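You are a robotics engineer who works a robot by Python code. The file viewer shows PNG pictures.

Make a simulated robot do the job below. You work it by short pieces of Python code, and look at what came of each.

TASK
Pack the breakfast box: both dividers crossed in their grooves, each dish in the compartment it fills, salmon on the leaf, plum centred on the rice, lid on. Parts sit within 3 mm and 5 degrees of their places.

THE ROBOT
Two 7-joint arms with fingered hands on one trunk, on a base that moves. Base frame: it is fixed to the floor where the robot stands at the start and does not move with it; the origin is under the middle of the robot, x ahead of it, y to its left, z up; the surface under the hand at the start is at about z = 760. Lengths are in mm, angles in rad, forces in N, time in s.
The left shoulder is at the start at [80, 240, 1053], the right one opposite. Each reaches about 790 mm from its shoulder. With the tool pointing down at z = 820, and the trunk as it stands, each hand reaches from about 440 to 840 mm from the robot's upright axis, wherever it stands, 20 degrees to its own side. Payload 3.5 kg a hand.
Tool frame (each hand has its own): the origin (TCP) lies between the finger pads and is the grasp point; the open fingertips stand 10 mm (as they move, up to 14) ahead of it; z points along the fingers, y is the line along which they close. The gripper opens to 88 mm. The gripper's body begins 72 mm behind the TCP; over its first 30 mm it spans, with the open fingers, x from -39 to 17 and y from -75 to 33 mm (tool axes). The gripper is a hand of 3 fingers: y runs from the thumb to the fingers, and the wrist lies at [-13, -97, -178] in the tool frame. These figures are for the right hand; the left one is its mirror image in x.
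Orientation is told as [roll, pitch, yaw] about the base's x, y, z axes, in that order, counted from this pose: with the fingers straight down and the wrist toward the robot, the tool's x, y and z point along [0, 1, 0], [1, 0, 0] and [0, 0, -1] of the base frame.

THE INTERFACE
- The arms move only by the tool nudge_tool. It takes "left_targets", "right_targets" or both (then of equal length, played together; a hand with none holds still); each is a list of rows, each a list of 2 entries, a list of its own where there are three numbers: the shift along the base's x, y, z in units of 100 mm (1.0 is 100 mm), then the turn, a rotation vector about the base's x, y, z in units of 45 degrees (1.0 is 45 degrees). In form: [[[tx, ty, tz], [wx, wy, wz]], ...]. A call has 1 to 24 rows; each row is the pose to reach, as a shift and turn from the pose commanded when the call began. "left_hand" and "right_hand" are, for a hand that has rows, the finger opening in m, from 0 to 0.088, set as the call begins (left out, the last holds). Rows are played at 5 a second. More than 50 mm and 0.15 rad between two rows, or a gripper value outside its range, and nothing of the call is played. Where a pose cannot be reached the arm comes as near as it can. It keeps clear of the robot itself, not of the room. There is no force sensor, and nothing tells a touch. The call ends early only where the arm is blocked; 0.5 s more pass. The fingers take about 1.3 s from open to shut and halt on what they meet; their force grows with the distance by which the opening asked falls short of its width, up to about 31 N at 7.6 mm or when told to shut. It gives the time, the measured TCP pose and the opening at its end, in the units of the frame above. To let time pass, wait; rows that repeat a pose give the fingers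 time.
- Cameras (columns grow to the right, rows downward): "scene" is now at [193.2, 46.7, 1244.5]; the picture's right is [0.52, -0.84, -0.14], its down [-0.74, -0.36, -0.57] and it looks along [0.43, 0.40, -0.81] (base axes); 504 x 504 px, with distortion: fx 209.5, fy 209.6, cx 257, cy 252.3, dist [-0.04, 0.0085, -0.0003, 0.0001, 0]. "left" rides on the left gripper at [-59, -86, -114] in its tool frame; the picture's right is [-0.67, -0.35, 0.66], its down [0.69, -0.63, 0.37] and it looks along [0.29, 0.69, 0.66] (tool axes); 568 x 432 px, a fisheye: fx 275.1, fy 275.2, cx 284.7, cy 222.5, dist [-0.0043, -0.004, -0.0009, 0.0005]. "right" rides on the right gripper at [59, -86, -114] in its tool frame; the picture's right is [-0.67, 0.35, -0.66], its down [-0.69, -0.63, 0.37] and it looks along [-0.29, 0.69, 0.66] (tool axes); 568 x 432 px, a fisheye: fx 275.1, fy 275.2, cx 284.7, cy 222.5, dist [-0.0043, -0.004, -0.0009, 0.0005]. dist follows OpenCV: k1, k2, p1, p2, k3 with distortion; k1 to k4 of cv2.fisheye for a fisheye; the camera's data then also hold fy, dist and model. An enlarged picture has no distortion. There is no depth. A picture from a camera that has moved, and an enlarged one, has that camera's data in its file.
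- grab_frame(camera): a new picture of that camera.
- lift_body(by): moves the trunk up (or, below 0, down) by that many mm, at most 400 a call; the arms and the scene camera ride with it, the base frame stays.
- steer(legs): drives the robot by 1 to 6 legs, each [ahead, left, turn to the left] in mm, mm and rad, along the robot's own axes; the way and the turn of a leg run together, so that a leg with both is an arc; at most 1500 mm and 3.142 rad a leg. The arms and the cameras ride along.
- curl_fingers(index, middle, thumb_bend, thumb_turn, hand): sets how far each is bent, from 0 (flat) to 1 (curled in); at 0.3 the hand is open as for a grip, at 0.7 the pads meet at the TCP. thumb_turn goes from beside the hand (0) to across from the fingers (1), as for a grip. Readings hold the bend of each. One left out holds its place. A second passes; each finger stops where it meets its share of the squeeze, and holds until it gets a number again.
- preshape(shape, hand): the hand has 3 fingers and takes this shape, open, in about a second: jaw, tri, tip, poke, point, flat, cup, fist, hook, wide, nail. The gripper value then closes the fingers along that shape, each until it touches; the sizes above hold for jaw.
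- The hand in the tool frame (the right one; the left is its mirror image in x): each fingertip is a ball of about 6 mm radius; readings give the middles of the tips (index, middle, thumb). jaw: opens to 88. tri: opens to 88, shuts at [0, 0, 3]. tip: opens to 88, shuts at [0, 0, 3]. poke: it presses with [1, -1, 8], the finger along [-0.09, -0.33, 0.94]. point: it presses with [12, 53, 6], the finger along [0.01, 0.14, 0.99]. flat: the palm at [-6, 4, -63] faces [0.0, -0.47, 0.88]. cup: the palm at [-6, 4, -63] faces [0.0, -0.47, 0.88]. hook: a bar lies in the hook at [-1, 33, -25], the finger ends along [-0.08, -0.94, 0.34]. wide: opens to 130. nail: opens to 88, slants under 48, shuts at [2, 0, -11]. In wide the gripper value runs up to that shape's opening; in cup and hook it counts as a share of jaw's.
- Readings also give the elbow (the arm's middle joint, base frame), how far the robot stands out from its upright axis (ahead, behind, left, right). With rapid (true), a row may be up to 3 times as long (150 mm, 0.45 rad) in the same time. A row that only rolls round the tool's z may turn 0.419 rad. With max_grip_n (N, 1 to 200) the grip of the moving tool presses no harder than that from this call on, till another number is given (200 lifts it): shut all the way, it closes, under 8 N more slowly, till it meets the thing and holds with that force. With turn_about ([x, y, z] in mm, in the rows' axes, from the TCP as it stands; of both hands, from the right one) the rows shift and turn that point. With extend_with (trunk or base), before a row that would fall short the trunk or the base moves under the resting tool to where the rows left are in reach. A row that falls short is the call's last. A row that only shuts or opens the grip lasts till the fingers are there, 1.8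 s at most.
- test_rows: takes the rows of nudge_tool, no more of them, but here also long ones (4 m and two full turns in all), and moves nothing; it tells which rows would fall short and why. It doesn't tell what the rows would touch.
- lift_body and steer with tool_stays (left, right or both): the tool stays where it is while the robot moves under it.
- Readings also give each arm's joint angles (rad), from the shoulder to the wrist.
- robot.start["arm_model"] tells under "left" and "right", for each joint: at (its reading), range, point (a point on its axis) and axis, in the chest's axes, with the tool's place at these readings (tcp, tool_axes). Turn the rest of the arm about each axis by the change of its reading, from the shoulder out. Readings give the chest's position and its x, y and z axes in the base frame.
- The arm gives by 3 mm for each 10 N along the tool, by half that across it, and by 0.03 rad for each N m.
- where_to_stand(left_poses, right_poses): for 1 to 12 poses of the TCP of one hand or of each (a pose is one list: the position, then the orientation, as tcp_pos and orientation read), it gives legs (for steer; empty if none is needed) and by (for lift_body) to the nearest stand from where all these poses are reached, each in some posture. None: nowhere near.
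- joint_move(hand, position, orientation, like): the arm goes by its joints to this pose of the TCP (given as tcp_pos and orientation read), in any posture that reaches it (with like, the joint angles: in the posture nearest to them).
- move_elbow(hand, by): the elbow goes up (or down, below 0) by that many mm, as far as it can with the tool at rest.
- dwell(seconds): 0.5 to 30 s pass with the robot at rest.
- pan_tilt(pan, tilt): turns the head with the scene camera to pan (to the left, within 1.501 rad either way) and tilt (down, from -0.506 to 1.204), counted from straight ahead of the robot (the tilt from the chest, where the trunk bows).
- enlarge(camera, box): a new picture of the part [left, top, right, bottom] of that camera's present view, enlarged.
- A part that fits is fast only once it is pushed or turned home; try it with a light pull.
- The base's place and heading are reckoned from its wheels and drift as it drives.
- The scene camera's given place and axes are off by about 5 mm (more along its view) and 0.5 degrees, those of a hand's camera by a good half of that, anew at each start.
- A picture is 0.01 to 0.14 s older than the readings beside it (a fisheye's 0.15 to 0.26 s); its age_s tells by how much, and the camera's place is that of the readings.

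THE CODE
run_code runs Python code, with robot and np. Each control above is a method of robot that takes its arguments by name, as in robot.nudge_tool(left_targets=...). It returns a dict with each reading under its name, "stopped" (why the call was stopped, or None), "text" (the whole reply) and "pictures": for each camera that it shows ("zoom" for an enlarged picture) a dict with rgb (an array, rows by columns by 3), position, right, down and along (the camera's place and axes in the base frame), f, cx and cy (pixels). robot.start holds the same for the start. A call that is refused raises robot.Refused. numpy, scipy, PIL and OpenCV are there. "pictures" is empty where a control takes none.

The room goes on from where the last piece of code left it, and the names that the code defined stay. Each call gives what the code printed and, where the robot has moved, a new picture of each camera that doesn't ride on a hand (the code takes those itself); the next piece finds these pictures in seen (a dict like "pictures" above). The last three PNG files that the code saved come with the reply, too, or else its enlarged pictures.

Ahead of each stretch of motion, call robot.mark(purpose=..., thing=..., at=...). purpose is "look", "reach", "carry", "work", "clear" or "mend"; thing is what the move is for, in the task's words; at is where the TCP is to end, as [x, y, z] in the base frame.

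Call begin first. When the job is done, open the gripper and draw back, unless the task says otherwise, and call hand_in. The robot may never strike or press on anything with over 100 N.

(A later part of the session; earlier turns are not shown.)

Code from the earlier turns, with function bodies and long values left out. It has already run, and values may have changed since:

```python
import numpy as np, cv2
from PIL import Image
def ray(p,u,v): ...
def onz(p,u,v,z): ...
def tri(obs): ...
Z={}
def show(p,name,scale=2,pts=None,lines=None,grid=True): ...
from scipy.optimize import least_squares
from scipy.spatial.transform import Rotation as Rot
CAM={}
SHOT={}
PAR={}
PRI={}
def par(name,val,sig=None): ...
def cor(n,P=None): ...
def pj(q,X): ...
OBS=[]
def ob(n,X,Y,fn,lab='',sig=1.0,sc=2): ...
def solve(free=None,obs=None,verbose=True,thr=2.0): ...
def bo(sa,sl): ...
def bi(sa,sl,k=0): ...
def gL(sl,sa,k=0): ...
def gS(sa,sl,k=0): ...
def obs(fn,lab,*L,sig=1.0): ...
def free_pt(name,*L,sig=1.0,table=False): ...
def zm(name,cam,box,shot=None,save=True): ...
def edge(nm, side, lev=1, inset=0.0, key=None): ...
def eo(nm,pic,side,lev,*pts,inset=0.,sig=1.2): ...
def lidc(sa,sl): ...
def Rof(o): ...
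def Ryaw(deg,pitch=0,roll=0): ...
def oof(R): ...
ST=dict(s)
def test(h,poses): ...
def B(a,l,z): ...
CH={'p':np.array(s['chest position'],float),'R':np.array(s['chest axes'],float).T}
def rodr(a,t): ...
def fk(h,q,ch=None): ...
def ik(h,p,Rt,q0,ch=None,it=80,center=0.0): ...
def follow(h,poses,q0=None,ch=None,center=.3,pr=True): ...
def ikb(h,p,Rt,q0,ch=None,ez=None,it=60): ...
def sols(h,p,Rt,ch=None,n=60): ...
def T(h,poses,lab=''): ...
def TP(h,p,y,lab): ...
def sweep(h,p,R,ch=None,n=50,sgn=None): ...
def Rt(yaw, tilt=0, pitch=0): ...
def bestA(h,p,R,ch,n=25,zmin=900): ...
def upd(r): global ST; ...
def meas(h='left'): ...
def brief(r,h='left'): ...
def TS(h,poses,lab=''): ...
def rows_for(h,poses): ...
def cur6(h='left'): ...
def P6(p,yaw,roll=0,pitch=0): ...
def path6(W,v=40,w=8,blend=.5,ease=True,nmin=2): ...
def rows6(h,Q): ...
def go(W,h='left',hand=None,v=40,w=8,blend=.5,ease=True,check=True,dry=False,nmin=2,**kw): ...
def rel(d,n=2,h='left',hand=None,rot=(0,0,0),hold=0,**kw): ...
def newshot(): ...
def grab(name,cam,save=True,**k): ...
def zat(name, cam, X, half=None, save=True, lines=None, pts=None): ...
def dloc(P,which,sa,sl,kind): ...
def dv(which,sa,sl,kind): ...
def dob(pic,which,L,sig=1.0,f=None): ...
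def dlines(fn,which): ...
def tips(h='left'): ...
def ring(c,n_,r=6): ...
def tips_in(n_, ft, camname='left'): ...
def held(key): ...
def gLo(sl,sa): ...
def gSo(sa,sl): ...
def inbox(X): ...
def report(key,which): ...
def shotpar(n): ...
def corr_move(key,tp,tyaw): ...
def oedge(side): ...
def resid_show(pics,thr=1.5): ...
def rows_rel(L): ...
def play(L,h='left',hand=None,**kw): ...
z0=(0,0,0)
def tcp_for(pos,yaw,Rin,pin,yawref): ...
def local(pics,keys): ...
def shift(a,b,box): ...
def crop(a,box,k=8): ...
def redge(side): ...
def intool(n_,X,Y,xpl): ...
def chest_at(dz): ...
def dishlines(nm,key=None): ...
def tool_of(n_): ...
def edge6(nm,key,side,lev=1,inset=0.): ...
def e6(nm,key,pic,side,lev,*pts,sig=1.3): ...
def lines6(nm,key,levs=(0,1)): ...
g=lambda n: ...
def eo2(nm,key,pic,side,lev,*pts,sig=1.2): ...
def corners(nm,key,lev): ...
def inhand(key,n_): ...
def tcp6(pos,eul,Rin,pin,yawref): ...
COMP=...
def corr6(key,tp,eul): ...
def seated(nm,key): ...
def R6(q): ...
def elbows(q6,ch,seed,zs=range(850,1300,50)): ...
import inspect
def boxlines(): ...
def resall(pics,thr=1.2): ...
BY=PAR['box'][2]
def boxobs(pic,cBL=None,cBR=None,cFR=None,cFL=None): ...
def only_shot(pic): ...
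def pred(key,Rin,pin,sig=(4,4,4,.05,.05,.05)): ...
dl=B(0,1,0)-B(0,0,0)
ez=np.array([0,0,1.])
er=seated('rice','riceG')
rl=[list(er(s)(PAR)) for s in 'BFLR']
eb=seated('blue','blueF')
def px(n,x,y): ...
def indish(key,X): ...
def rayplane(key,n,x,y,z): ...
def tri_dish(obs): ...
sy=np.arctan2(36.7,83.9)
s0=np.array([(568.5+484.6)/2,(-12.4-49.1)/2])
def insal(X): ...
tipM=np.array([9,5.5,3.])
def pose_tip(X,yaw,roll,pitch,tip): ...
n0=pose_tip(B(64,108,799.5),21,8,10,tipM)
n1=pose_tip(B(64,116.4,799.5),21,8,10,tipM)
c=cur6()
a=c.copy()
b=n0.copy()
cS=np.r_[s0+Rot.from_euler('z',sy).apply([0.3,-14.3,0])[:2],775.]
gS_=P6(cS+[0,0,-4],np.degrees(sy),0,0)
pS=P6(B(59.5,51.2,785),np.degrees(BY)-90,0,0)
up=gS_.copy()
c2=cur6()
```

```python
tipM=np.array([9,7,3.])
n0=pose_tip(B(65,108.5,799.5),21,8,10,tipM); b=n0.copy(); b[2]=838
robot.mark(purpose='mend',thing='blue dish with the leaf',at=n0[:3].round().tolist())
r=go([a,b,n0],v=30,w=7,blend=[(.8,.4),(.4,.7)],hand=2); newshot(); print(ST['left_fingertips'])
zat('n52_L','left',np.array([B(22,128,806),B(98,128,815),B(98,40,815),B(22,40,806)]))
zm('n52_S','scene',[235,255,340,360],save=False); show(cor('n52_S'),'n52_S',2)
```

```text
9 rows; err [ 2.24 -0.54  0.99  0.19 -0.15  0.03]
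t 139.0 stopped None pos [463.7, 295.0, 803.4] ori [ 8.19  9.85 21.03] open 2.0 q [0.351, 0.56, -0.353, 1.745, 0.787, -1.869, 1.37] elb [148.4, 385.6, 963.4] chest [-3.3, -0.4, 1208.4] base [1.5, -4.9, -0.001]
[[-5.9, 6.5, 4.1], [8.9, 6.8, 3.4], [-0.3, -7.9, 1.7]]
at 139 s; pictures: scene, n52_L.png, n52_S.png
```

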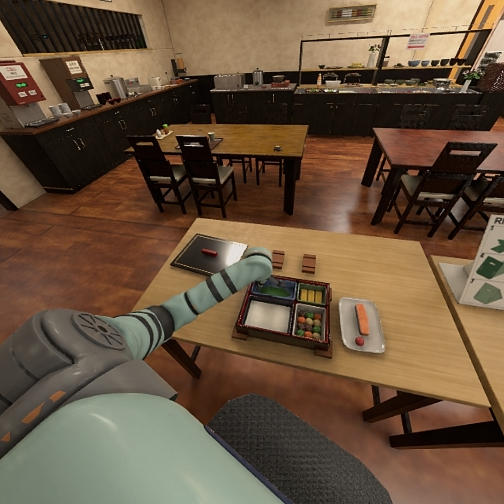

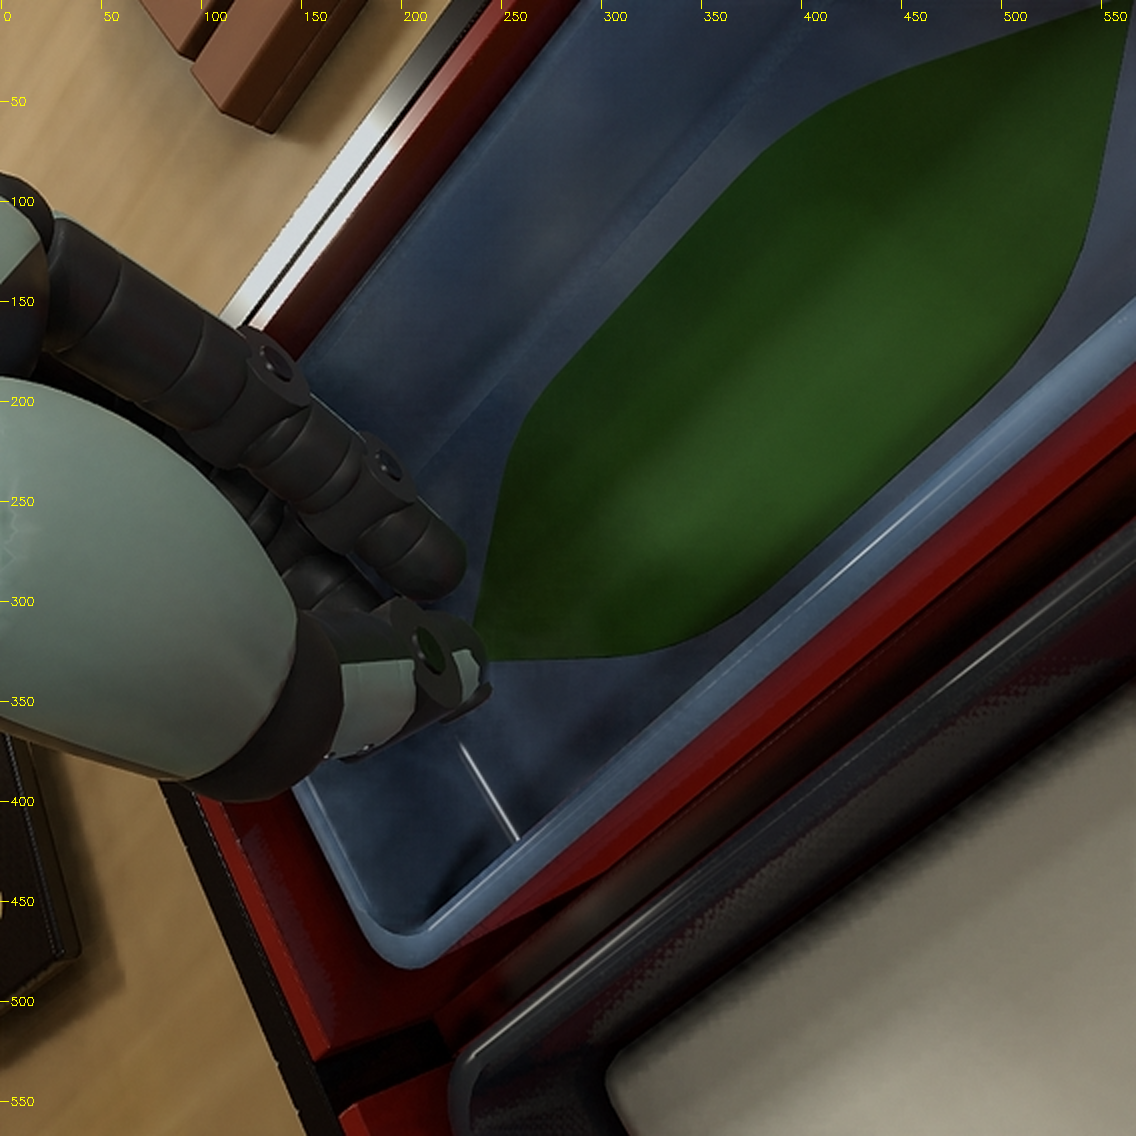

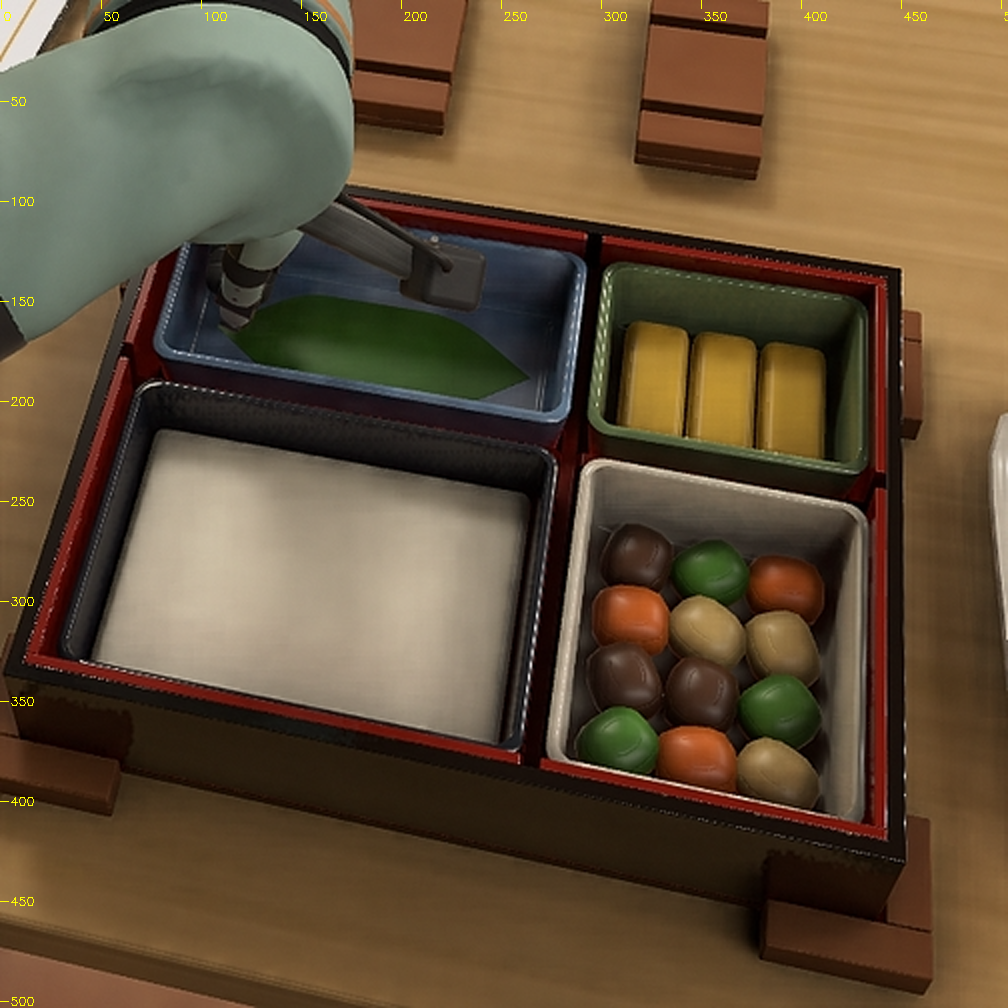

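```python
ob('n52_L',330,1057,gL(1,1),'gL',2.5); ob('n52_L',357,1103,gL(1,-1),'gL',2.5)
for x,y in [(165,795),(298,1110)]: ob('n52_L',x,y,oedge('L'),'oL',2)
for x,y in [(225,308),(445,12)]: ob('n52_L',x,y,oedge('B'),'oB',2)
for x,y in [(1120,541),(800,789),(490,1028)]: ob('n52_L',x,y,er('L'),'riceBack',3)
for sd,pts,sg in (('B',[(310,350),(565,15)],2),('L',[(297,803),(365,930)],2),('F',[(450,949),(800,654),(1120,375)],2.5)):
    for x,y in pts: ob('n52_L',x,y,eb(sd),'bF'+sd,sg)
local(['n52_L','b51_L','b51_S'],['blueF']); resall(['n52_L']); print('blue',inbox(np.r_[PAR['blueF'][:2],0])[:2]-COMP['BL'],np.degrees(PAR['blueF'][2]-BY))
pt,Rtl=tool_of('n52_L'); print('tips',[inbox(pt+Rtl@np.array(f)).round(1) for f in ST['left_fingertips']])
show(cor('n52_L'),'o1',2,lines=[list(eb(s)(PAR)) for s in 'BFLR']+boxlines()+rl)
```

```text
res b51_L gL [ 1.91 -1.3 ]
  res b51_L gL [1.79 0.9 ]
  res n52_L gL [ 0.19 -3.9 ]
blueF [480.0139, 248.3428, 0.3441] [0.296, 0.354, 0.005]
sh_left51 [0.5296, -1.0549, -0.4137, 0.0009, 0.0005, 0.0004] [0.463, 0.427, 0.469, 0.002, 0.001, 0.001]
sh_left52 [0.765, -0.222, 1.1472, 0.0, 0.0003, 0.0003] [0.301, 0.445, 0.62, 0.001, 0.001, 0.001]
sh_scene51 [0.3114, 0.0046, -0.1161, -0.0, 0.0007, -0.0] [0.507, 0.48, 0.549, 0.001, 0.001, 0.001]
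  r n52_L gL (330, 1057) [ 0.2 -3.9]
  r n52_L gL (357, 1103) [-0.7  1.2]
  r n52_L riceBack (1120, 541) [-1.4]
  r n52_L bFB (565, 15) [-2.1]
  r n52_L bFF (450, 949) [-1.2]
blue [ 1.27 -2.9 ] 0.34604289406194755
tips [array([ 66.1,  92.7, 798.3]), array([ 66.4, 107.3, 801. ]), array([ 52.3,  97.5, 803.9])]
at 139 s; pictures: o1.png
```

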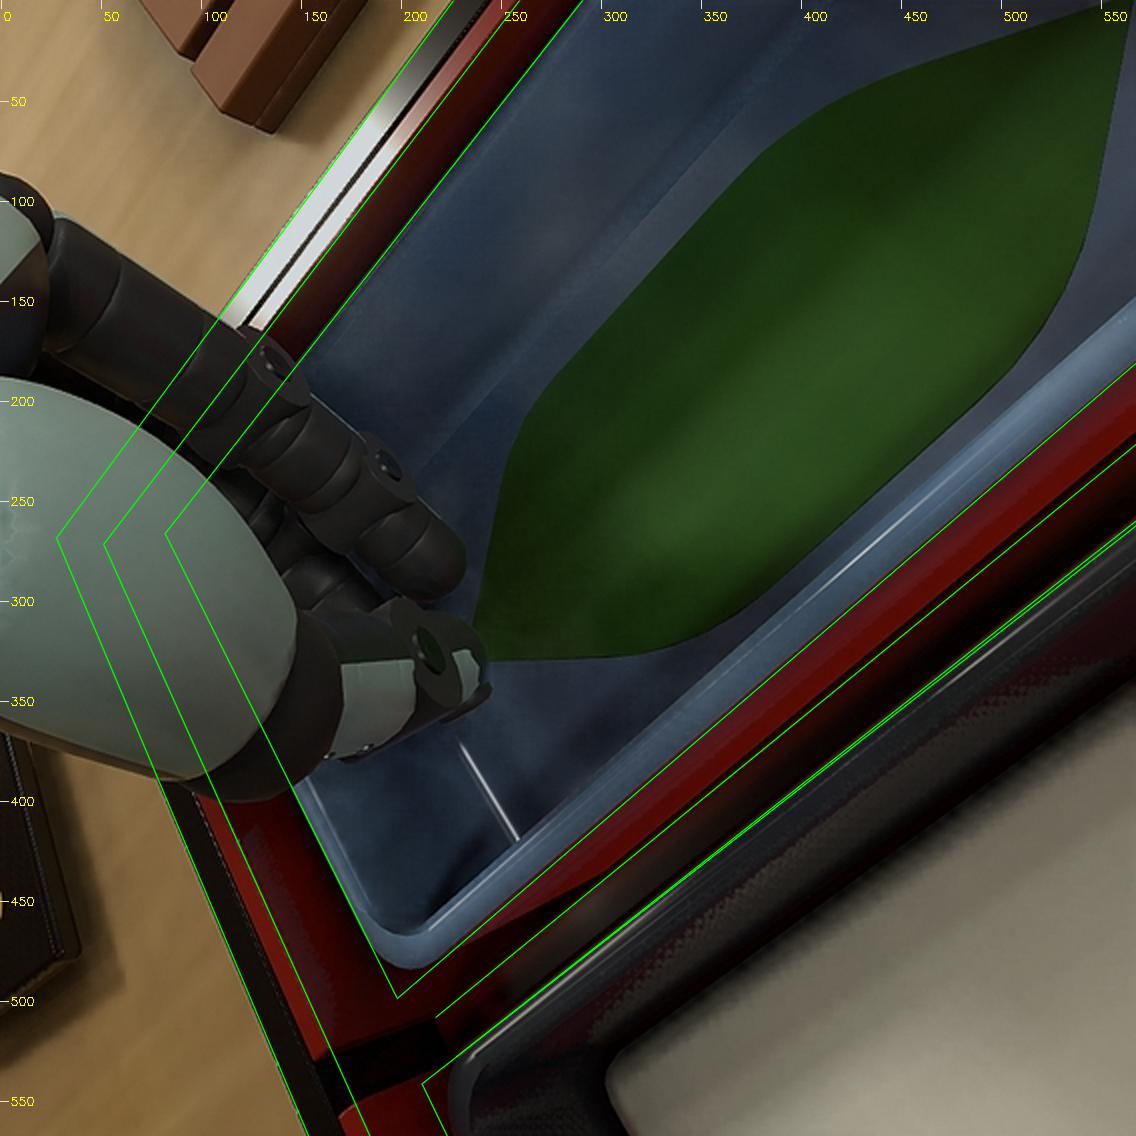

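```python
robot.mark(purpose='mend',thing='blue dish with the leaf',at=(meas()[0]+9.5*dl-1*ez).round().tolist())
r=play([(4*dl-1*ez,z0),(7.5*dl-1*ez,z0),(9.5*dl-1*ez,z0)]); newshot(); print(ST['left_fingertips'])
zat('n53_L','left',np.array([B(22,128,806),B(98,128,815),B(98,40,815),B(22,40,806)]))
zm('n53_S','scene',[235,255,340,360],save=False); show(cor('n53_S'),'n53_S',2)
```

```text
t 139.9 stopped None pos [459.2, 303.7, 802.8] ori [ 8.19  9.74 21.03] open 2.0 q [0.339, 0.593, -0.358, 1.756, 0.801, -1.845, 1.368] elb [143.2, 391.7, 970.0] chest [-3.1, -0.5, 1208.5] base [1.5, -4.9, -0.001]
[[-5.9, 6.5, 4.1], [10.1, 5.8, 4.2], [-0.3, -7.9, 1.7]]
at 140 s; pictures: scene, n53_L.png, n53_S.png
```

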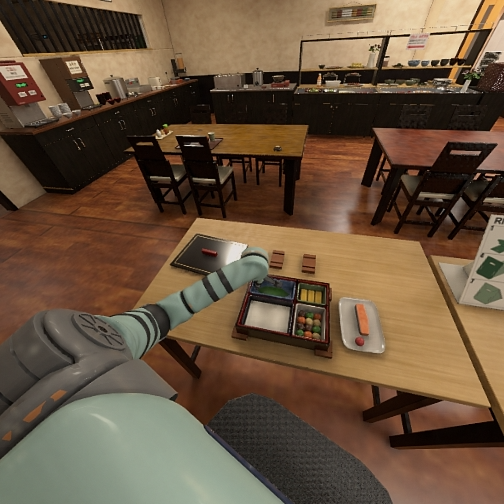

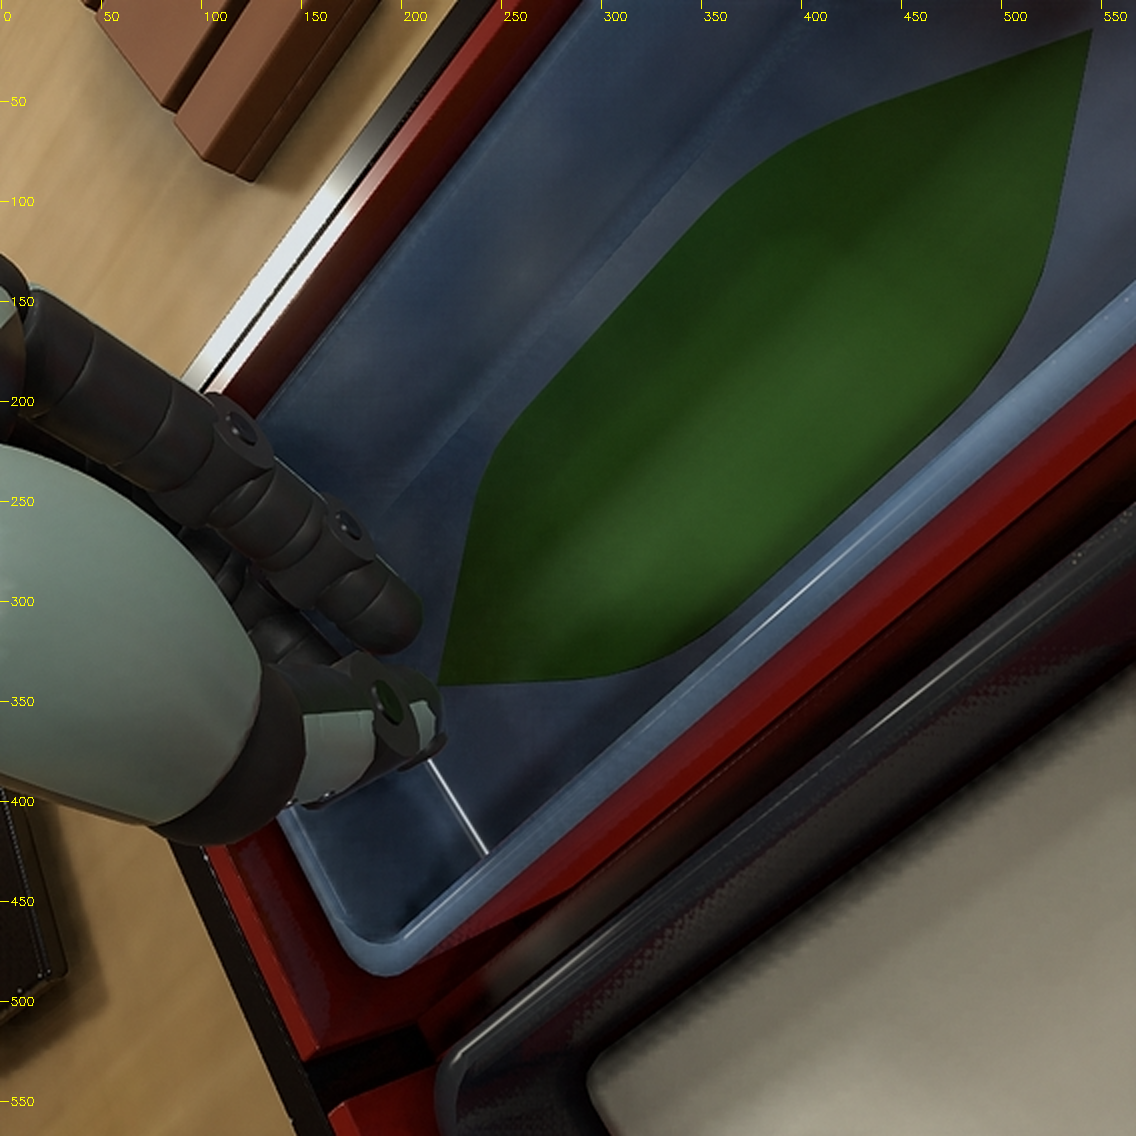

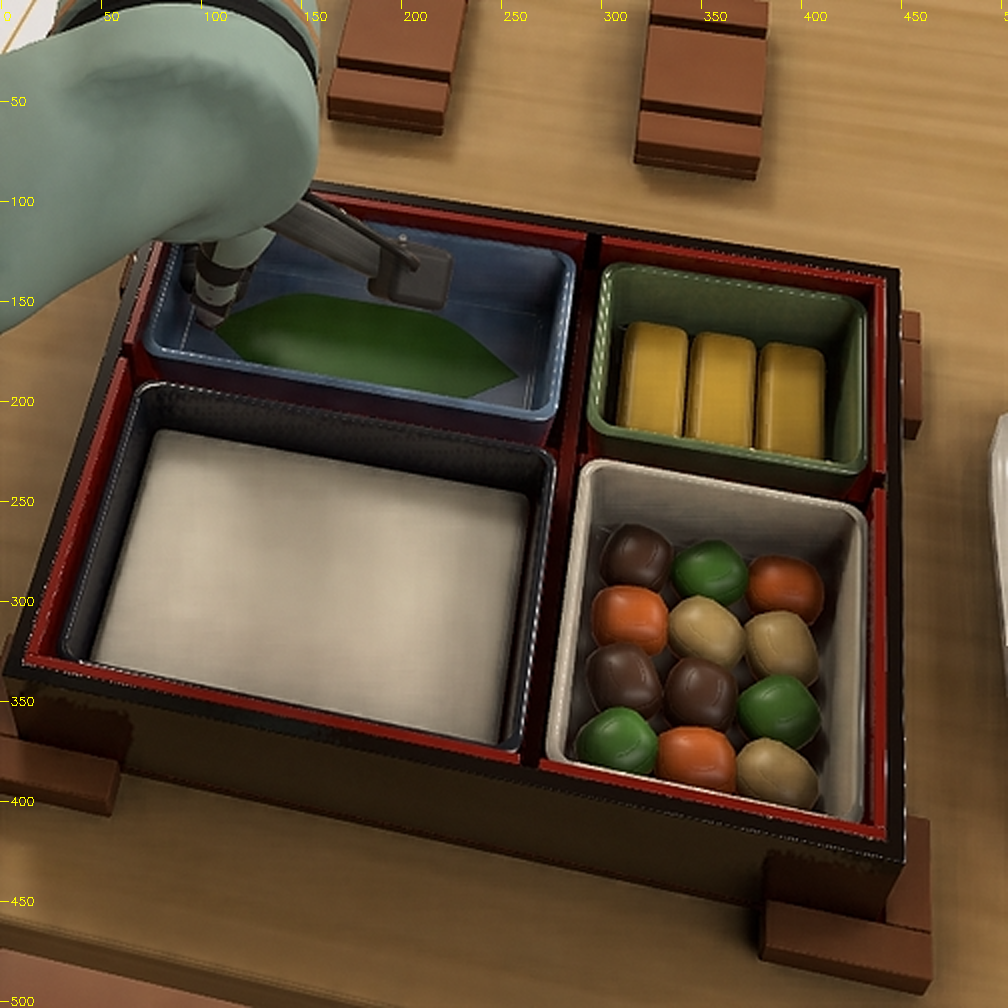

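```python
par('blueG',PAR['blueF'].copy()); eb=seated('blue','blueG')
ob('n53_L',319,1056,gL(1,1),'gL',2.5); ob('n53_L',345,1102,gL(1,-1),'gL',2.5)
for x,y in [(171,850),(292,1120)]: ob('n53_L',x,y,oedge('L'),'oL',2)
for x,y in [(185,373),(448,12)]: ob('n53_L',x,y,oedge('B'),'oB',2)
for x,y in [(1120,515),(800,770),(470,1034)]: ob('n53_L',x,y,er('L'),'riceBack',3)
for sd,pts,sg in (('B',[(270,405),(570,15)],2),('L',[(279,830),(342,940)],2),('F',[(425,959),(800,635),(1120,360)],2.5)):
    for x,y in pts: ob('n53_L',x,y,eb(sd),'bG'+sd,sg)
boxobs('n53_S',None,(900,269),(905,861),(3,672))
for x,y in [(330,184),(610,226)]: ob('n53_S',x,y,oedge('B'),'oB',1.5)
for sd,pts,sg in (('B',[(460,234),(555,249)],1.3),('L',[(169,255),(145,335)],1.3),('R',[(575,275),(559,400)],1.3),('F',[(170,360),(400,400),(530,422)],1.6)):
    for x,y in pts: ob('n53_S',x,y,eb(sd),'bG'+sd,sg)
local(['n53_L','n53_S'],['blueG']); resall(['n53_L','n53_S']); print('blue',inbox(np.r_[PAR['blueG'][:2],0])[:2]-COMP['BL'],np.degrees(PAR['blueG'][2]-BY))
X,res=tri([px('n53_L',1091,29),px('n53_S',517,375)]); print('leaf R',inbox(X),indish('blueG',X),res)
X2=onz(*px('n53_L',437,685),X[2]); print('leaf L',inbox(X2),indish('blueG',X2))
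```

```text
res n53_L gL [ 0.84 -4.62]
blueG [479.0661, 251.0359, 0.343] [0.329, 0.46, 0.006]
sh_scene53 [0.3839, 0.1548, -0.2285, -0.0002, 0.0008, -0.0003] [0.516, 0.484, 0.553, 0.001, 0.001, 0.001]
sh_left53 [1.5313, -1.0419, 0.471, 0.0005, 0.0003, 0.0001] [0.309, 0.448, 0.595, 0.001, 0.001, 0.001]
  r n53_L gL (319, 1056) [ 0.8 -4.6]
  r n53_L oL (171, 850) [1.6]
  r n53_L riceBack (1120, 515) [1.5]
  r n53_L bGL (342, 940) [-3.5]
  r n53_S bo(-1, 1) (3, 672) [-0.4  1.4]
  r n53_S bGR (559, 400) [1.6]
  r n53_S bGF (530, 422) [1.3]
blue [ 1.27 -0.05] 0.28240801427172485
leaf R [ 58.21  -7.38 780.43] [ -2.61 -58.53  16.33] [np.float64(0.44889597656116864), np.float64(0.44889597656138136)]
leaf L [ 58.64 107.68 780.43] [-1.6  56.53 16.33]
at 140 s; pictures: none, as the robot has not moved
```

```python
c=cur6(); a=c.copy(); a[:3]+=-7*dl+4*ez; a2=c.copy(); a2[:3]+=-14*dl; a2[2]=852
hS=P6(np.r_[cS[:2],812],np.degrees(sy),0,0); b=hS.copy(); b[2]=850; b[:2]+=(c[:2]-hS[:2])*.06
robot.mark(purpose='reach',thing='salmon',at=[533,-44,771])
r=go([a,a2,b,hS],v=45,w=8,blend=[(.4,.15),(.4,.15),(.2,.8)])
r=robot.preshape(shape='wide',hand='left'); upd(r); brief(r); print(ST['left_fingertips'],ST['left_bend']); newshot()
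Xs=np.array([[*(s0+Rot.from_euler('z',sy).apply([x,y,0])[:2]),z] for x,y,z in [(-90,20,775),(-90,-35,775),(75,5,780),(75,-35,780)]])
zat('s54_L','left',Xs); grab('L54','left')
zm('s54_S','scene',[325,270,410,355],save=False); show(cor('s54_S'),'s54_S',2)
```

```text
11 rows; err [-0.46  0.83  0.4   0.    0.23  0.27]
t 142.6 stopped None pos [532.1, -42.9, 812.4] ori [ 0.    0.23 23.89] open 2.2 q [0.972, -0.028, -0.941, 1.016, 0.613, -1.766, 2.046] elb [273.9, 164.8, 1022.6] chest [-4.1, -1.9, 1208.4] base [1.5, -4.9, -0.001]
t 143.5 stopped None pos [533.5, -43.5, 812.3] ori [-0.11  0.34 23.78] open 127.5 q [0.97, -0.028, -0.939, 1.016, 0.613, -1.766, 2.044] elb [273.9, 164.8, 1022.6] chest [-4.1, -2.1, 1208.3] base [1.5, -4.9, -0.001]
[[-5.5, 68.3, -11.7], [10.0, 67.2, -9.1], [1.0, -68.1, -11.7]] [0.15, 0.17, 0.0, 1.0]
at 143 s; pictures: scene, s54_L.png, L54.png, s54_S.png
```

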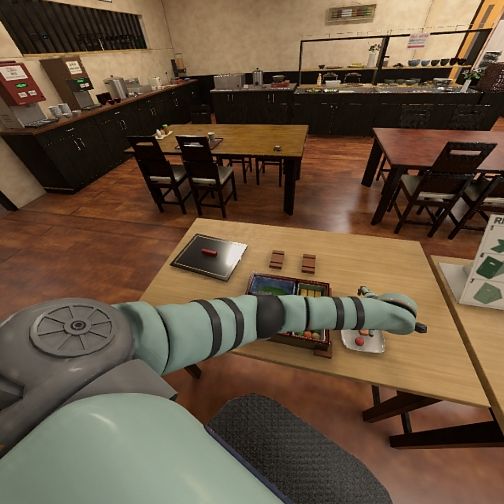

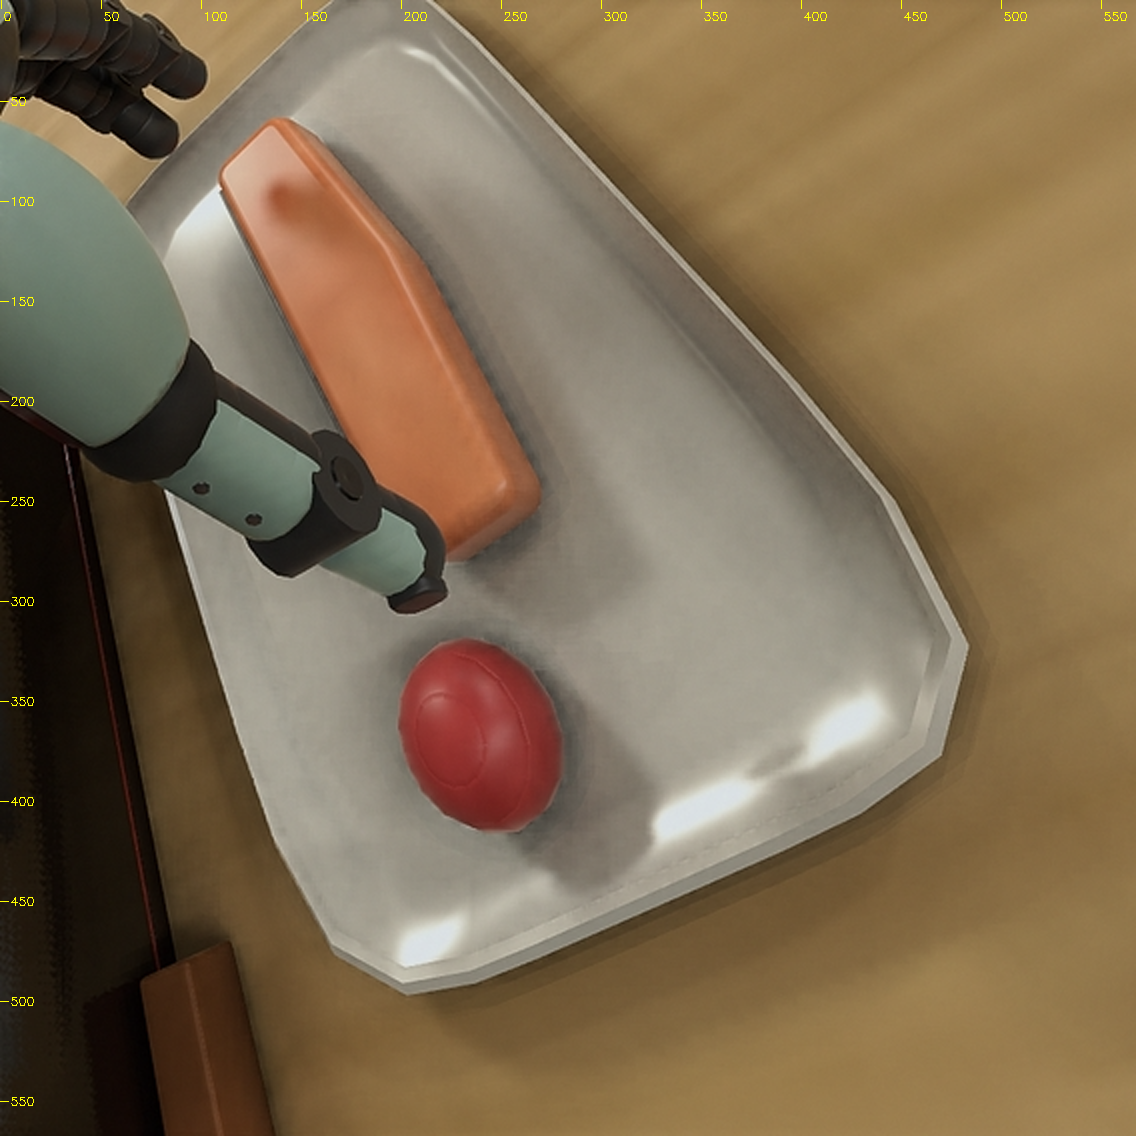

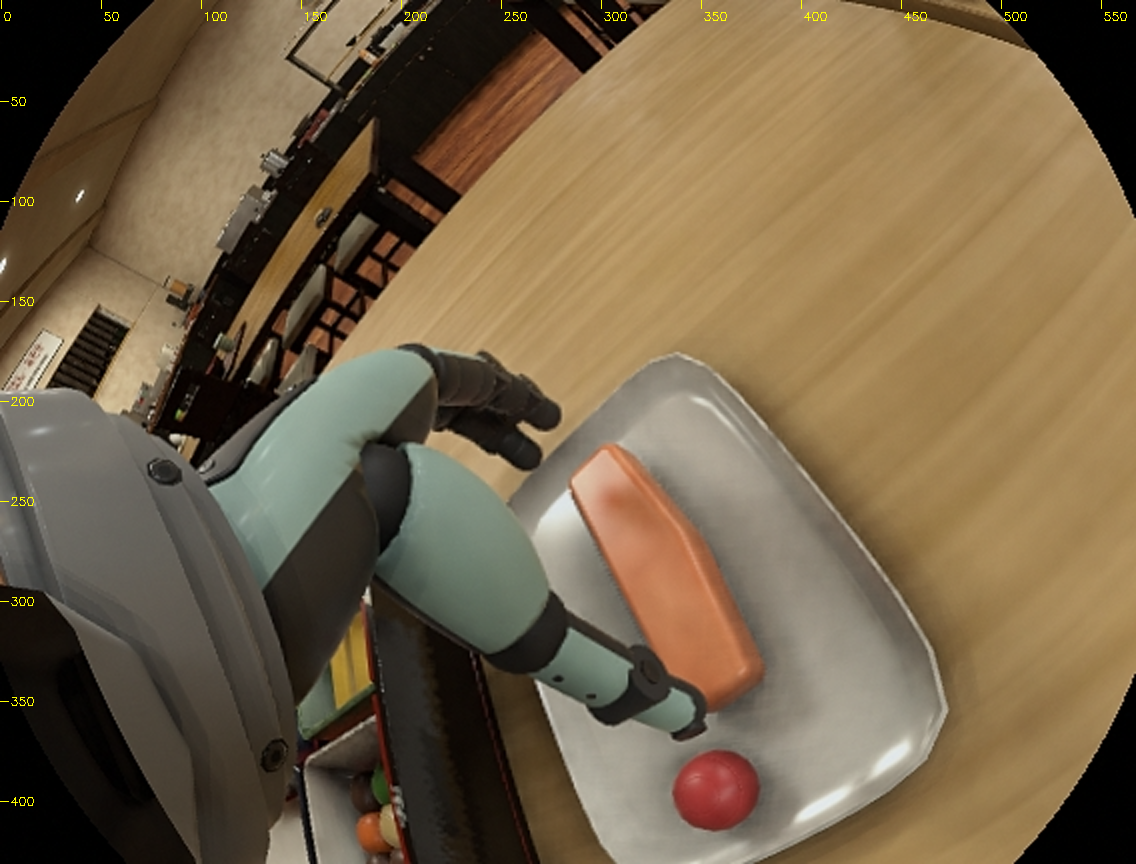

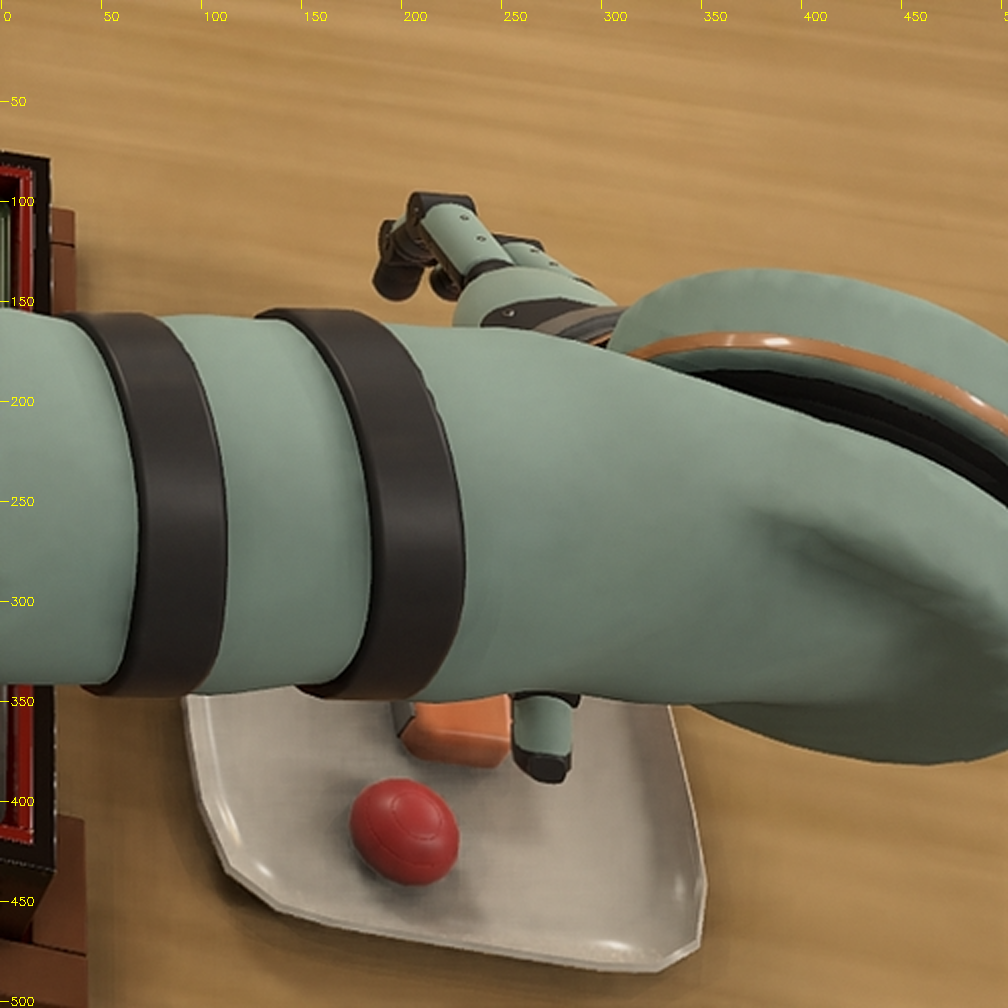

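```python
from scipy.spatial import ConvexHull
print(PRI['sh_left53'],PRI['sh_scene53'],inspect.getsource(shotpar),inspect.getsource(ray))
def contour(n,kind,N=70,excl=None,seed=None):
    im=Z[n]['rgb']; hsv=cv2.cvtColor(im,cv2.COLOR_RGB2HSV).astype(float); f=im.astype(float)
    R_,G_,B_=f[...,0],f[...,1],f[...,2]
    s=(R_-G_)/(R_+G_+1)
    m=((s>0.13)&(s<0.42)&(R_>90)&(hsv[...,0]>3)&(hsv[...,0]<15)) if kind=='sal' else ((s>0.25)&((hsv[...,0]<5)|(hsv[...,0]>165))&(R_>45))
    m=cv2.morphologyEx(m.astype(np.uint8),cv2.MORPH_CLOSE,np.ones((5,5),np.uint8)); m=cv2.morphologyEx(m,cv2.MORPH_OPEN,np.ones((3,3),np.uint8))
    cs,_=cv2.findContours(m,cv2.RETR_EXTERNAL,cv2.CHAIN_APPROX_NONE)
    c=max(cs,key=lambda c:cv2.pointPolygonTest(c,(seed[0]/2,seed[1]/2),True))[:,0].astype(float)
    sm=cv2.GaussianBlur(m.astype(np.float32),(0,0),2.5); gx=cv2.Sobel(sm,cv2.CV_32F,1,0); gy=cv2.Sobel(sm,cv2.CV_32F,0,1)
    out=[]; rg=(R_-G_).astype(np.float32)
    for p in c[np.linspace(0,len(c)-1,N).astype(int)]:
        u,v=int(p[0]),int(p[1]); nrm=-np.array([gx[v,u],gy[v,u]]); nrm/=np.linalg.norm(nrm)+1e-9
        ts=np.linspace(-4,4,33); pts=(p+ts[:,None]*nrm).astype(np.float32)
        if pts.min()<1 or pts.max()>im.shape[0]-2: continue
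        val=cv2.remap(rg,pts[None,:,0],pts[None,:,1],cv2.INTER_LINEAR)[0]; g_=-np.gradient(val); g_[g_<0]=0; g_=g_**2
        q=p+nrm*(ts*g_).sum()/(g_.sum()+1e-9)
        if excl is not None and excl(2*q[0],2*q[1]): continue
        out.append(q)
    return np.array(out)
def leftof(a,b,m=0):
    a=np.array(a,float); b=np.array(b,float); d=(b-a)/np.linalg.norm(b-a)
    return lambda x,y: d[0]*(y-a[1])-d[1]*(x-a[0])>-m
CS={'t51_S':contour('t51_S','sal',seed=(500,450),excl=leftof((398,222),(478,655),14)),
    't51_R':contour('t51_R','sal',seed=(800,600),excl=lambda x,y:leftof((638,678),(852,443),-1e9)(x,y) or not leftof((638,678),(852,443),-10)(x,y)),
    's54_L':contour('s54_L','sal',seed=(380,330),excl=leftof((222,190),(445,555),14)),
    'sal23':contour('sal23','sal',seed=(450,850),excl=lambda x,y:x>300 and leftof((300,1048),(738,672),14)(x,y))}
CP={'t51_S':contour('t51_S','pl',30,seed=(457,788)),'t51_R':contour('t51_R','pl',30,seed=(535,763)),'s54_L':contour('s54_L','pl',30,seed=(480,735)),'s54_S':contour('s54_S','pl',30,seed=(405,830)),'sal23':contour('sal23','pl',30,seed=(950,550))}
ims=[]
for n in ['t51_S','t51_R','s54_L','sal23']:
    im=cv2.resize(Z[n]['rgb'],(568,568)).copy(); k=568/Z[n]['rgb'].shape[0]
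    for D in (CS,CP):
        for q in D.get(n,[]): cv2.circle(im,(int(q[0]*k+.5),int(q[1]*k+.5)),1,(0,255,0),-1)
    ims.append(im)
Image.fromarray(np.vstack([np.hstack(ims[:2]),np.hstack(ims[2:])])).save('o1.png')
```

```text
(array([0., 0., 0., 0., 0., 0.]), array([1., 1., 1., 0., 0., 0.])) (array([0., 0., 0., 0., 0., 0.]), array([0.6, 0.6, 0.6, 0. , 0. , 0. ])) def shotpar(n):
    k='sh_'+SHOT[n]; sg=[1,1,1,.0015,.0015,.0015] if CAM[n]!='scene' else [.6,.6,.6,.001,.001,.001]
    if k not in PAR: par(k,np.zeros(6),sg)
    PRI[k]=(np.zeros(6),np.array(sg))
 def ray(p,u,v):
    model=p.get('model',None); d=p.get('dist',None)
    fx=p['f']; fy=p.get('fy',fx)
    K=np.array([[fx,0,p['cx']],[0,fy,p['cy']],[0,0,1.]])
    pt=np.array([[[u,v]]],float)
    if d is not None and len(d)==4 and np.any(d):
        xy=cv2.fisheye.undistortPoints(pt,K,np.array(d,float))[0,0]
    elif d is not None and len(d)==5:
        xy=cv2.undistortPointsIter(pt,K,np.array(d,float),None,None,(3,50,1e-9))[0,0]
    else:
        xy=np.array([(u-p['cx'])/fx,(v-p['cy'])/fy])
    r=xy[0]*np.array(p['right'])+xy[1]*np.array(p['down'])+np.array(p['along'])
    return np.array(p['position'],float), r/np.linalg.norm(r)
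at 143 s; pictures: o1.png
```

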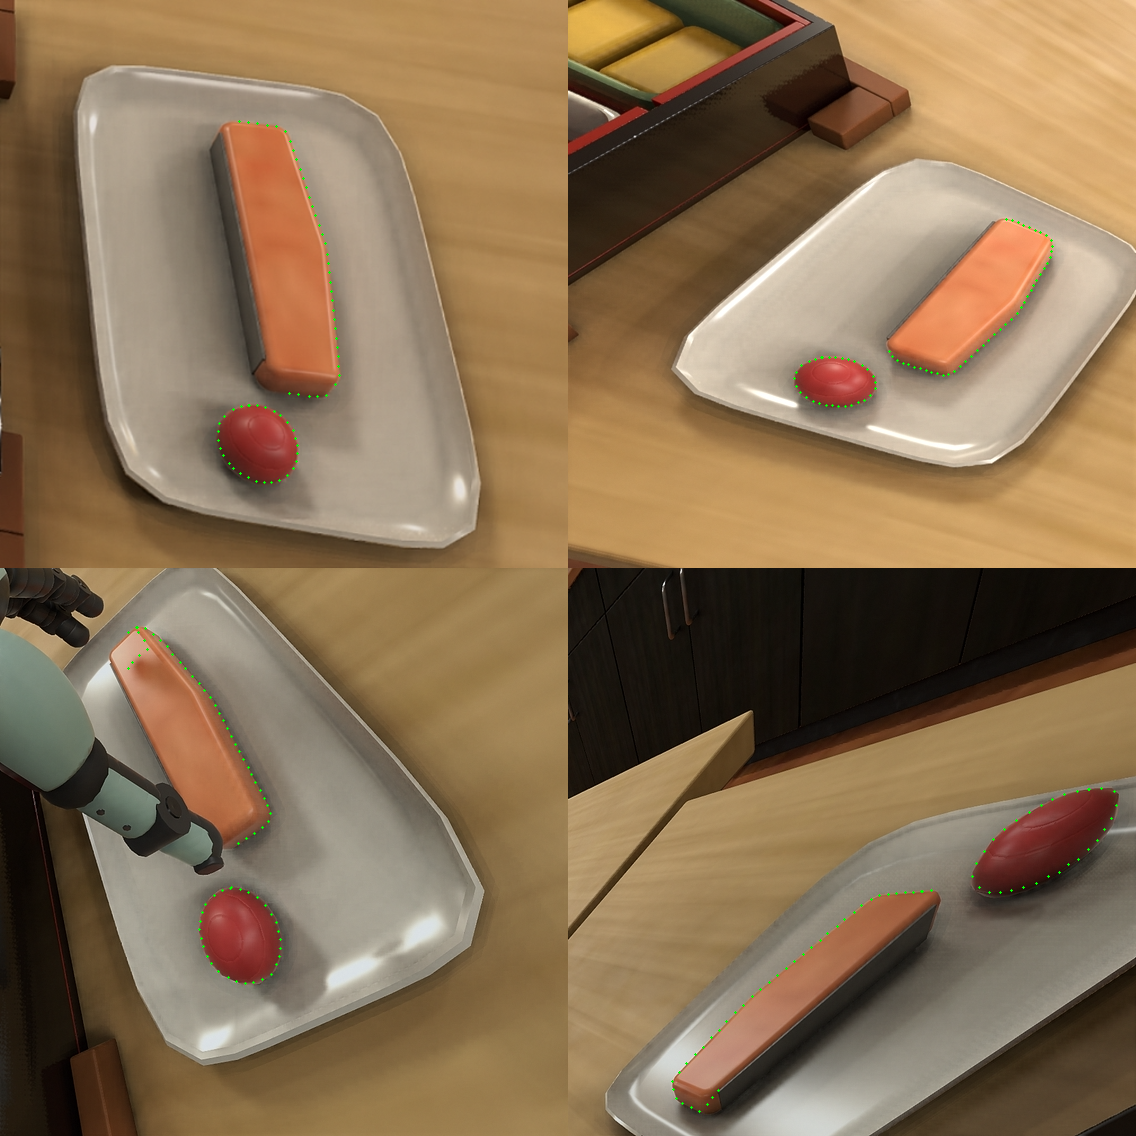

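```python
def P2(*pts): return (np.array(pts,float)+.5)/2-.5
q=CS['s54_L']*2; keep=~((q[:,1]<215)&(q[:,0]<318)); CS['s54_L']=np.r_[CS['s54_L'][keep],P2((230,160),(245,143),(262,126),(292,122),(320,141))]
q=CS['sal23']*2; keep=~((q[:,1]>1030)&(q[:,0]>285)); CS['sal23']=CS['sal23'][keep]
SK=[('t51_S',391,236,1,1),('t51_R',852,443,1,1),('g35_B',625,140,1,1),('t51_S',471,637,-1,1),('t51_R',638,678,-1,1),('g35_B',1031,211,-1,1),('t51_S',372,266,1,0),('g35_B',635,162,1,0),('t51_S',449,664,-1,0),('g35_B',1033,247,-1,0),('sal23',301,1048,1,1),('sal23',738,672,-1,1),('sal23',305,1084,1,0),('s54_L',219,190,1,1)]
def salR(h): return Rot.from_euler('ZYX',h[3:]).as_matrix()
def sal_inner(D):
    hL,hw,we,H,r,skl,skb,skt,inset=D
    ys=hw-inset-r
    pl=[(hL-r,ys),(-hL+r,ys),(-hL+r,hw-we+r),(0,-hw+r),(hL-r,hw-we+r)]
    return np.array([(x,y,z) for x,y in pl for z in (r,H-r)])
def hull_dist(V,o,r):
    a=np.cross(r,[0.3,0.5,0.8]); a/=np.linalg.norm(a); b=np.cross(r,a); Q=np.stack([(V-o)@a,(V-o)@b],1)
    hq=Q[ConvexHull(Q).vertices]; A=hq; Bq=np.roll(hq,-1,0); E=Bq-A
    t=np.clip(-(A*E).sum(1)/(E*E).sum(1),0,1); d=np.linalg.norm(A+t[:,None]*E,axis=1).min()
    inside=np.all(E[:,0]*(-A[:,1])-E[:,1]*(-A[:,0])>0)
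    return -d if inside else d
def rays(C,pts):
    return [ray(C,u,v) for u,v in pts]
def sal_res(P,key,cs,sk,C):
    h=P[key]; D=P['sal_d']; R=salR(h); V=sal_inner(D)@R.T+h[:3]; out=[]
    for n,pts in cs.items():
        sg=0.5 if CAM[n]!='left' else 0.35
        out+=[(hull_dist(V,o,r)-D[4])/sg/np.sqrt(max(len(pts)/12,1)) for o,r in rays(C(n),pts)]
    for n,x,y,sx,top in sk:
        X=h[:3]+R@np.array([sx*D[5],D[1],D[7] if top else D[6]]); o,r=ray(C(n),(x+.5)/2-.5,(y+.5)/2-.5); e=np.cross(X-o,r); out+=list(e/0.7)
    return out
def plum_res(P,key,cp,C):
    c=P[key]; rr=P['plum_d']; S=np.array([1,1,rr[0]/rr[1]]); out=[]
    for n,pts in cp.items():
        for o,r in rays(C(n),pts):
            r2=r*S; r2/=np.linalg.norm(r2); out.append((np.linalg.norm(np.cross((c-o)*S,r2))-rr[0])/0.4/np.sqrt(max(len(pts)/8,1)))
    return out
def gfit(fn,keys,pics,extra=True):
    for n in pics: shotpar(n)
    names=list(keys)+sorted({'sh_'+SHOT[n] for n in pics}); idx=np.cumsum([0]+[len(PAR[k]) for k in names])
    shots={SHOT[n] for n in pics}; obs_=[o for o in OBS if SHOT[o[0]] in shots] if extra else []
    def unpack(x):
        P=dict(PAR)
        for i,k in enumerate(names): P[k]=x[idx[i]:idx[i+1]]
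        return P
    def res(x):
        P=unpack(x); cache={}
        def C(n):
            if n not in cache: cache[n]=cor(n,P)
            return cache[n]
        out=list(fn(P,C))
        for n,f_,u,v,sg,lab in obs_:
            X=f_(P)
            if isinstance(X,tuple):
                q=pj(C(n),np.array(X)); d=q[1]-q[0]; d/=np.linalg.norm(d); out.append((d[0]*(v-q[0,1])-d[1]*(u-q[0,0]))/sg)
            else: out+=list((pj(C(n),X)[0]-[u,v])/sg)
        for k in names:
            if k in PRI: out+=list((P[k]-PRI[k][0])/PRI[k][1])
        return np.array(out)
    r=least_squares(res,np.concatenate([PAR[k] for k in names]),x_scale='jac',loss='soft_l1',f_scale=2.,max_nfev=15)
    P=unpack(r.x); sd=np.sqrt(np.diag(np.linalg.pinv(r.jac.T@r.jac,rcond=1e-15)))
    for i,k in enumerate(names): PAR[k]=P[k].copy(); print(k,PAR[k].round(3).tolist(),sd[idx[i]:idx[i+1]].round(2).tolist())
    print('cost',r.cost,len(r.fun))
par('sal',[*cS[:2],765,sy,0,0],[5,5,4,.1,.003,.003]); par('sal_d',[50,15.3,25.5,17.5,2.5,46,1.5,16,0.8],[3,2,3,3,.7,2,1.5,2,.5])
par('plum',[455.8,-55.8,777.4],[5,5,5]); par('plum_d',[13,12],[3,3])
import time; t0=time.time()
gfit(lambda P,C: sal_res(P,'sal',CS,SK,C)+plum_res(P,'plum',CP,C),['sal','sal_d','plum','plum_d'],['t51_S','t51_R','s54_L','s54_S','sal23','g35_B'],extra=True); print(time.time()-t0)
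pt,Rtl=tool_of('s54_L'); print(pt,meas()[0],np.degrees(oof(Rtl)),np.degrees(PAR['sal'][3]))
```

```text
sal [533.358, -44.587, 767.103, 0.406, -0.001, 0.0] [0.52, 0.3, 0.91, 0.0, 0.0, 0.0]
sal_d [51.306, 15.419, 25.507, 17.664, 3.417, 45.888, 1.536, 15.134, 1.094] [0.3, 0.18, 0.37, 0.91, 0.73, 0.25, 0.77, 0.71, 0.47]
plum [457.255, -55.366, 776.221] [0.43, 0.3, 0.69]
plum_d [12.586, 11.187] [0.09, 0.33]
sh_left24 [-0.033, 1.254, 0.265, -0.0, 0.0, -0.0] [0.56, 0.67, 0.69, 0.0, 0.0, 0.0]
sh_left35 [0.61, 1.776, -0.667, 0.001, 0.002, -0.0] [0.27, 0.25, 0.19, 0.0, 0.0, 0.0]
sh_left54 [-0.17, 0.248, -0.462, -0.0, -0.0, 0.0] [0.53, 0.49, 0.59, 0.0, 0.0, 0.0]
sh_right51 [0.162, -0.644, 0.507, 0.001, 0.0, 0.0] [0.85, 0.71, 0.81, 0.0, 0.0, 0.0]
sh_scene51 [0.305, 0.097, 0.231, 0.0, 0.0, 0.0] [0.49, 0.48, 0.52, 0.0, 0.0, 0.0]
sh_scene54 [0.099, 0.043, -0.081, -0.0, 0.0, -0.0] [0.51, 0.5, 0.57, 0.0, 0.0, 0.0]
cost 41.70399100897493 447
44.005042552948
[531.29 -43.82 812.59] [533.5 -43.5 812.3] [-0.25  0.24 23.87] 23.25427818642871
at 143 s; pictures: none, as the robot has not moved
```

```python
tgt=np.r_[PAR['sal'][:2],774.3]; d=tgt-pt; dyaw=np.degrees(PAR['sal'][3])-np.degrees(oof(Rtl))[2]; print(d,dyaw)
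w=np.array([0.2,-0.1,dyaw])
L=[(np.r_[d[:2]*.7,-5],w*.7),(np.r_[d[:2],-16],w),(np.r_[d[:2],-28],w),(np.r_[d[:2],-35],w),(d,w)]
print(robot.test_rows(left_targets=rows_rel(L))['text'])
robot.mark(purpose='reach',thing='salmon',at=tgt.round().tolist())
r=play(L,hand=111); newshot(); print(ST['left_fingertips'])
zat('s55_L','left',Xs)
zat('s55_R','right',np.array([[590,-12,790],[440,-65,775]]),half=45)
```

```text
[  2.07  -0.77 -38.29] -0.6149248898166988
every row is in reach
left fingertips at the last pose, as now bent (base frame): [[600.0, -22.0, 784.0], [594.0, -8.0, 782.0], [471.0, -70.0, 784.0]]
t 145.5 stopped None pos [534.9, -44.2, 773.0] ori [ 0.    0.29 22.98] open 110.1 q [1.056, -0.03, -1.169, 0.841, 0.705, -1.55, 2.082] elb [282.9, 156.5, 1042.5] chest [-4.2, -2.2, 1208.9] base [1.5, -4.9, -0.001]
[[-5.2, 60.5, -4.6], [9.8, 60.9, -2.8], [0.2, -62.1, -4.7]]
at 146 s; pictures: scene, s55_L.png, s55_R.png
```

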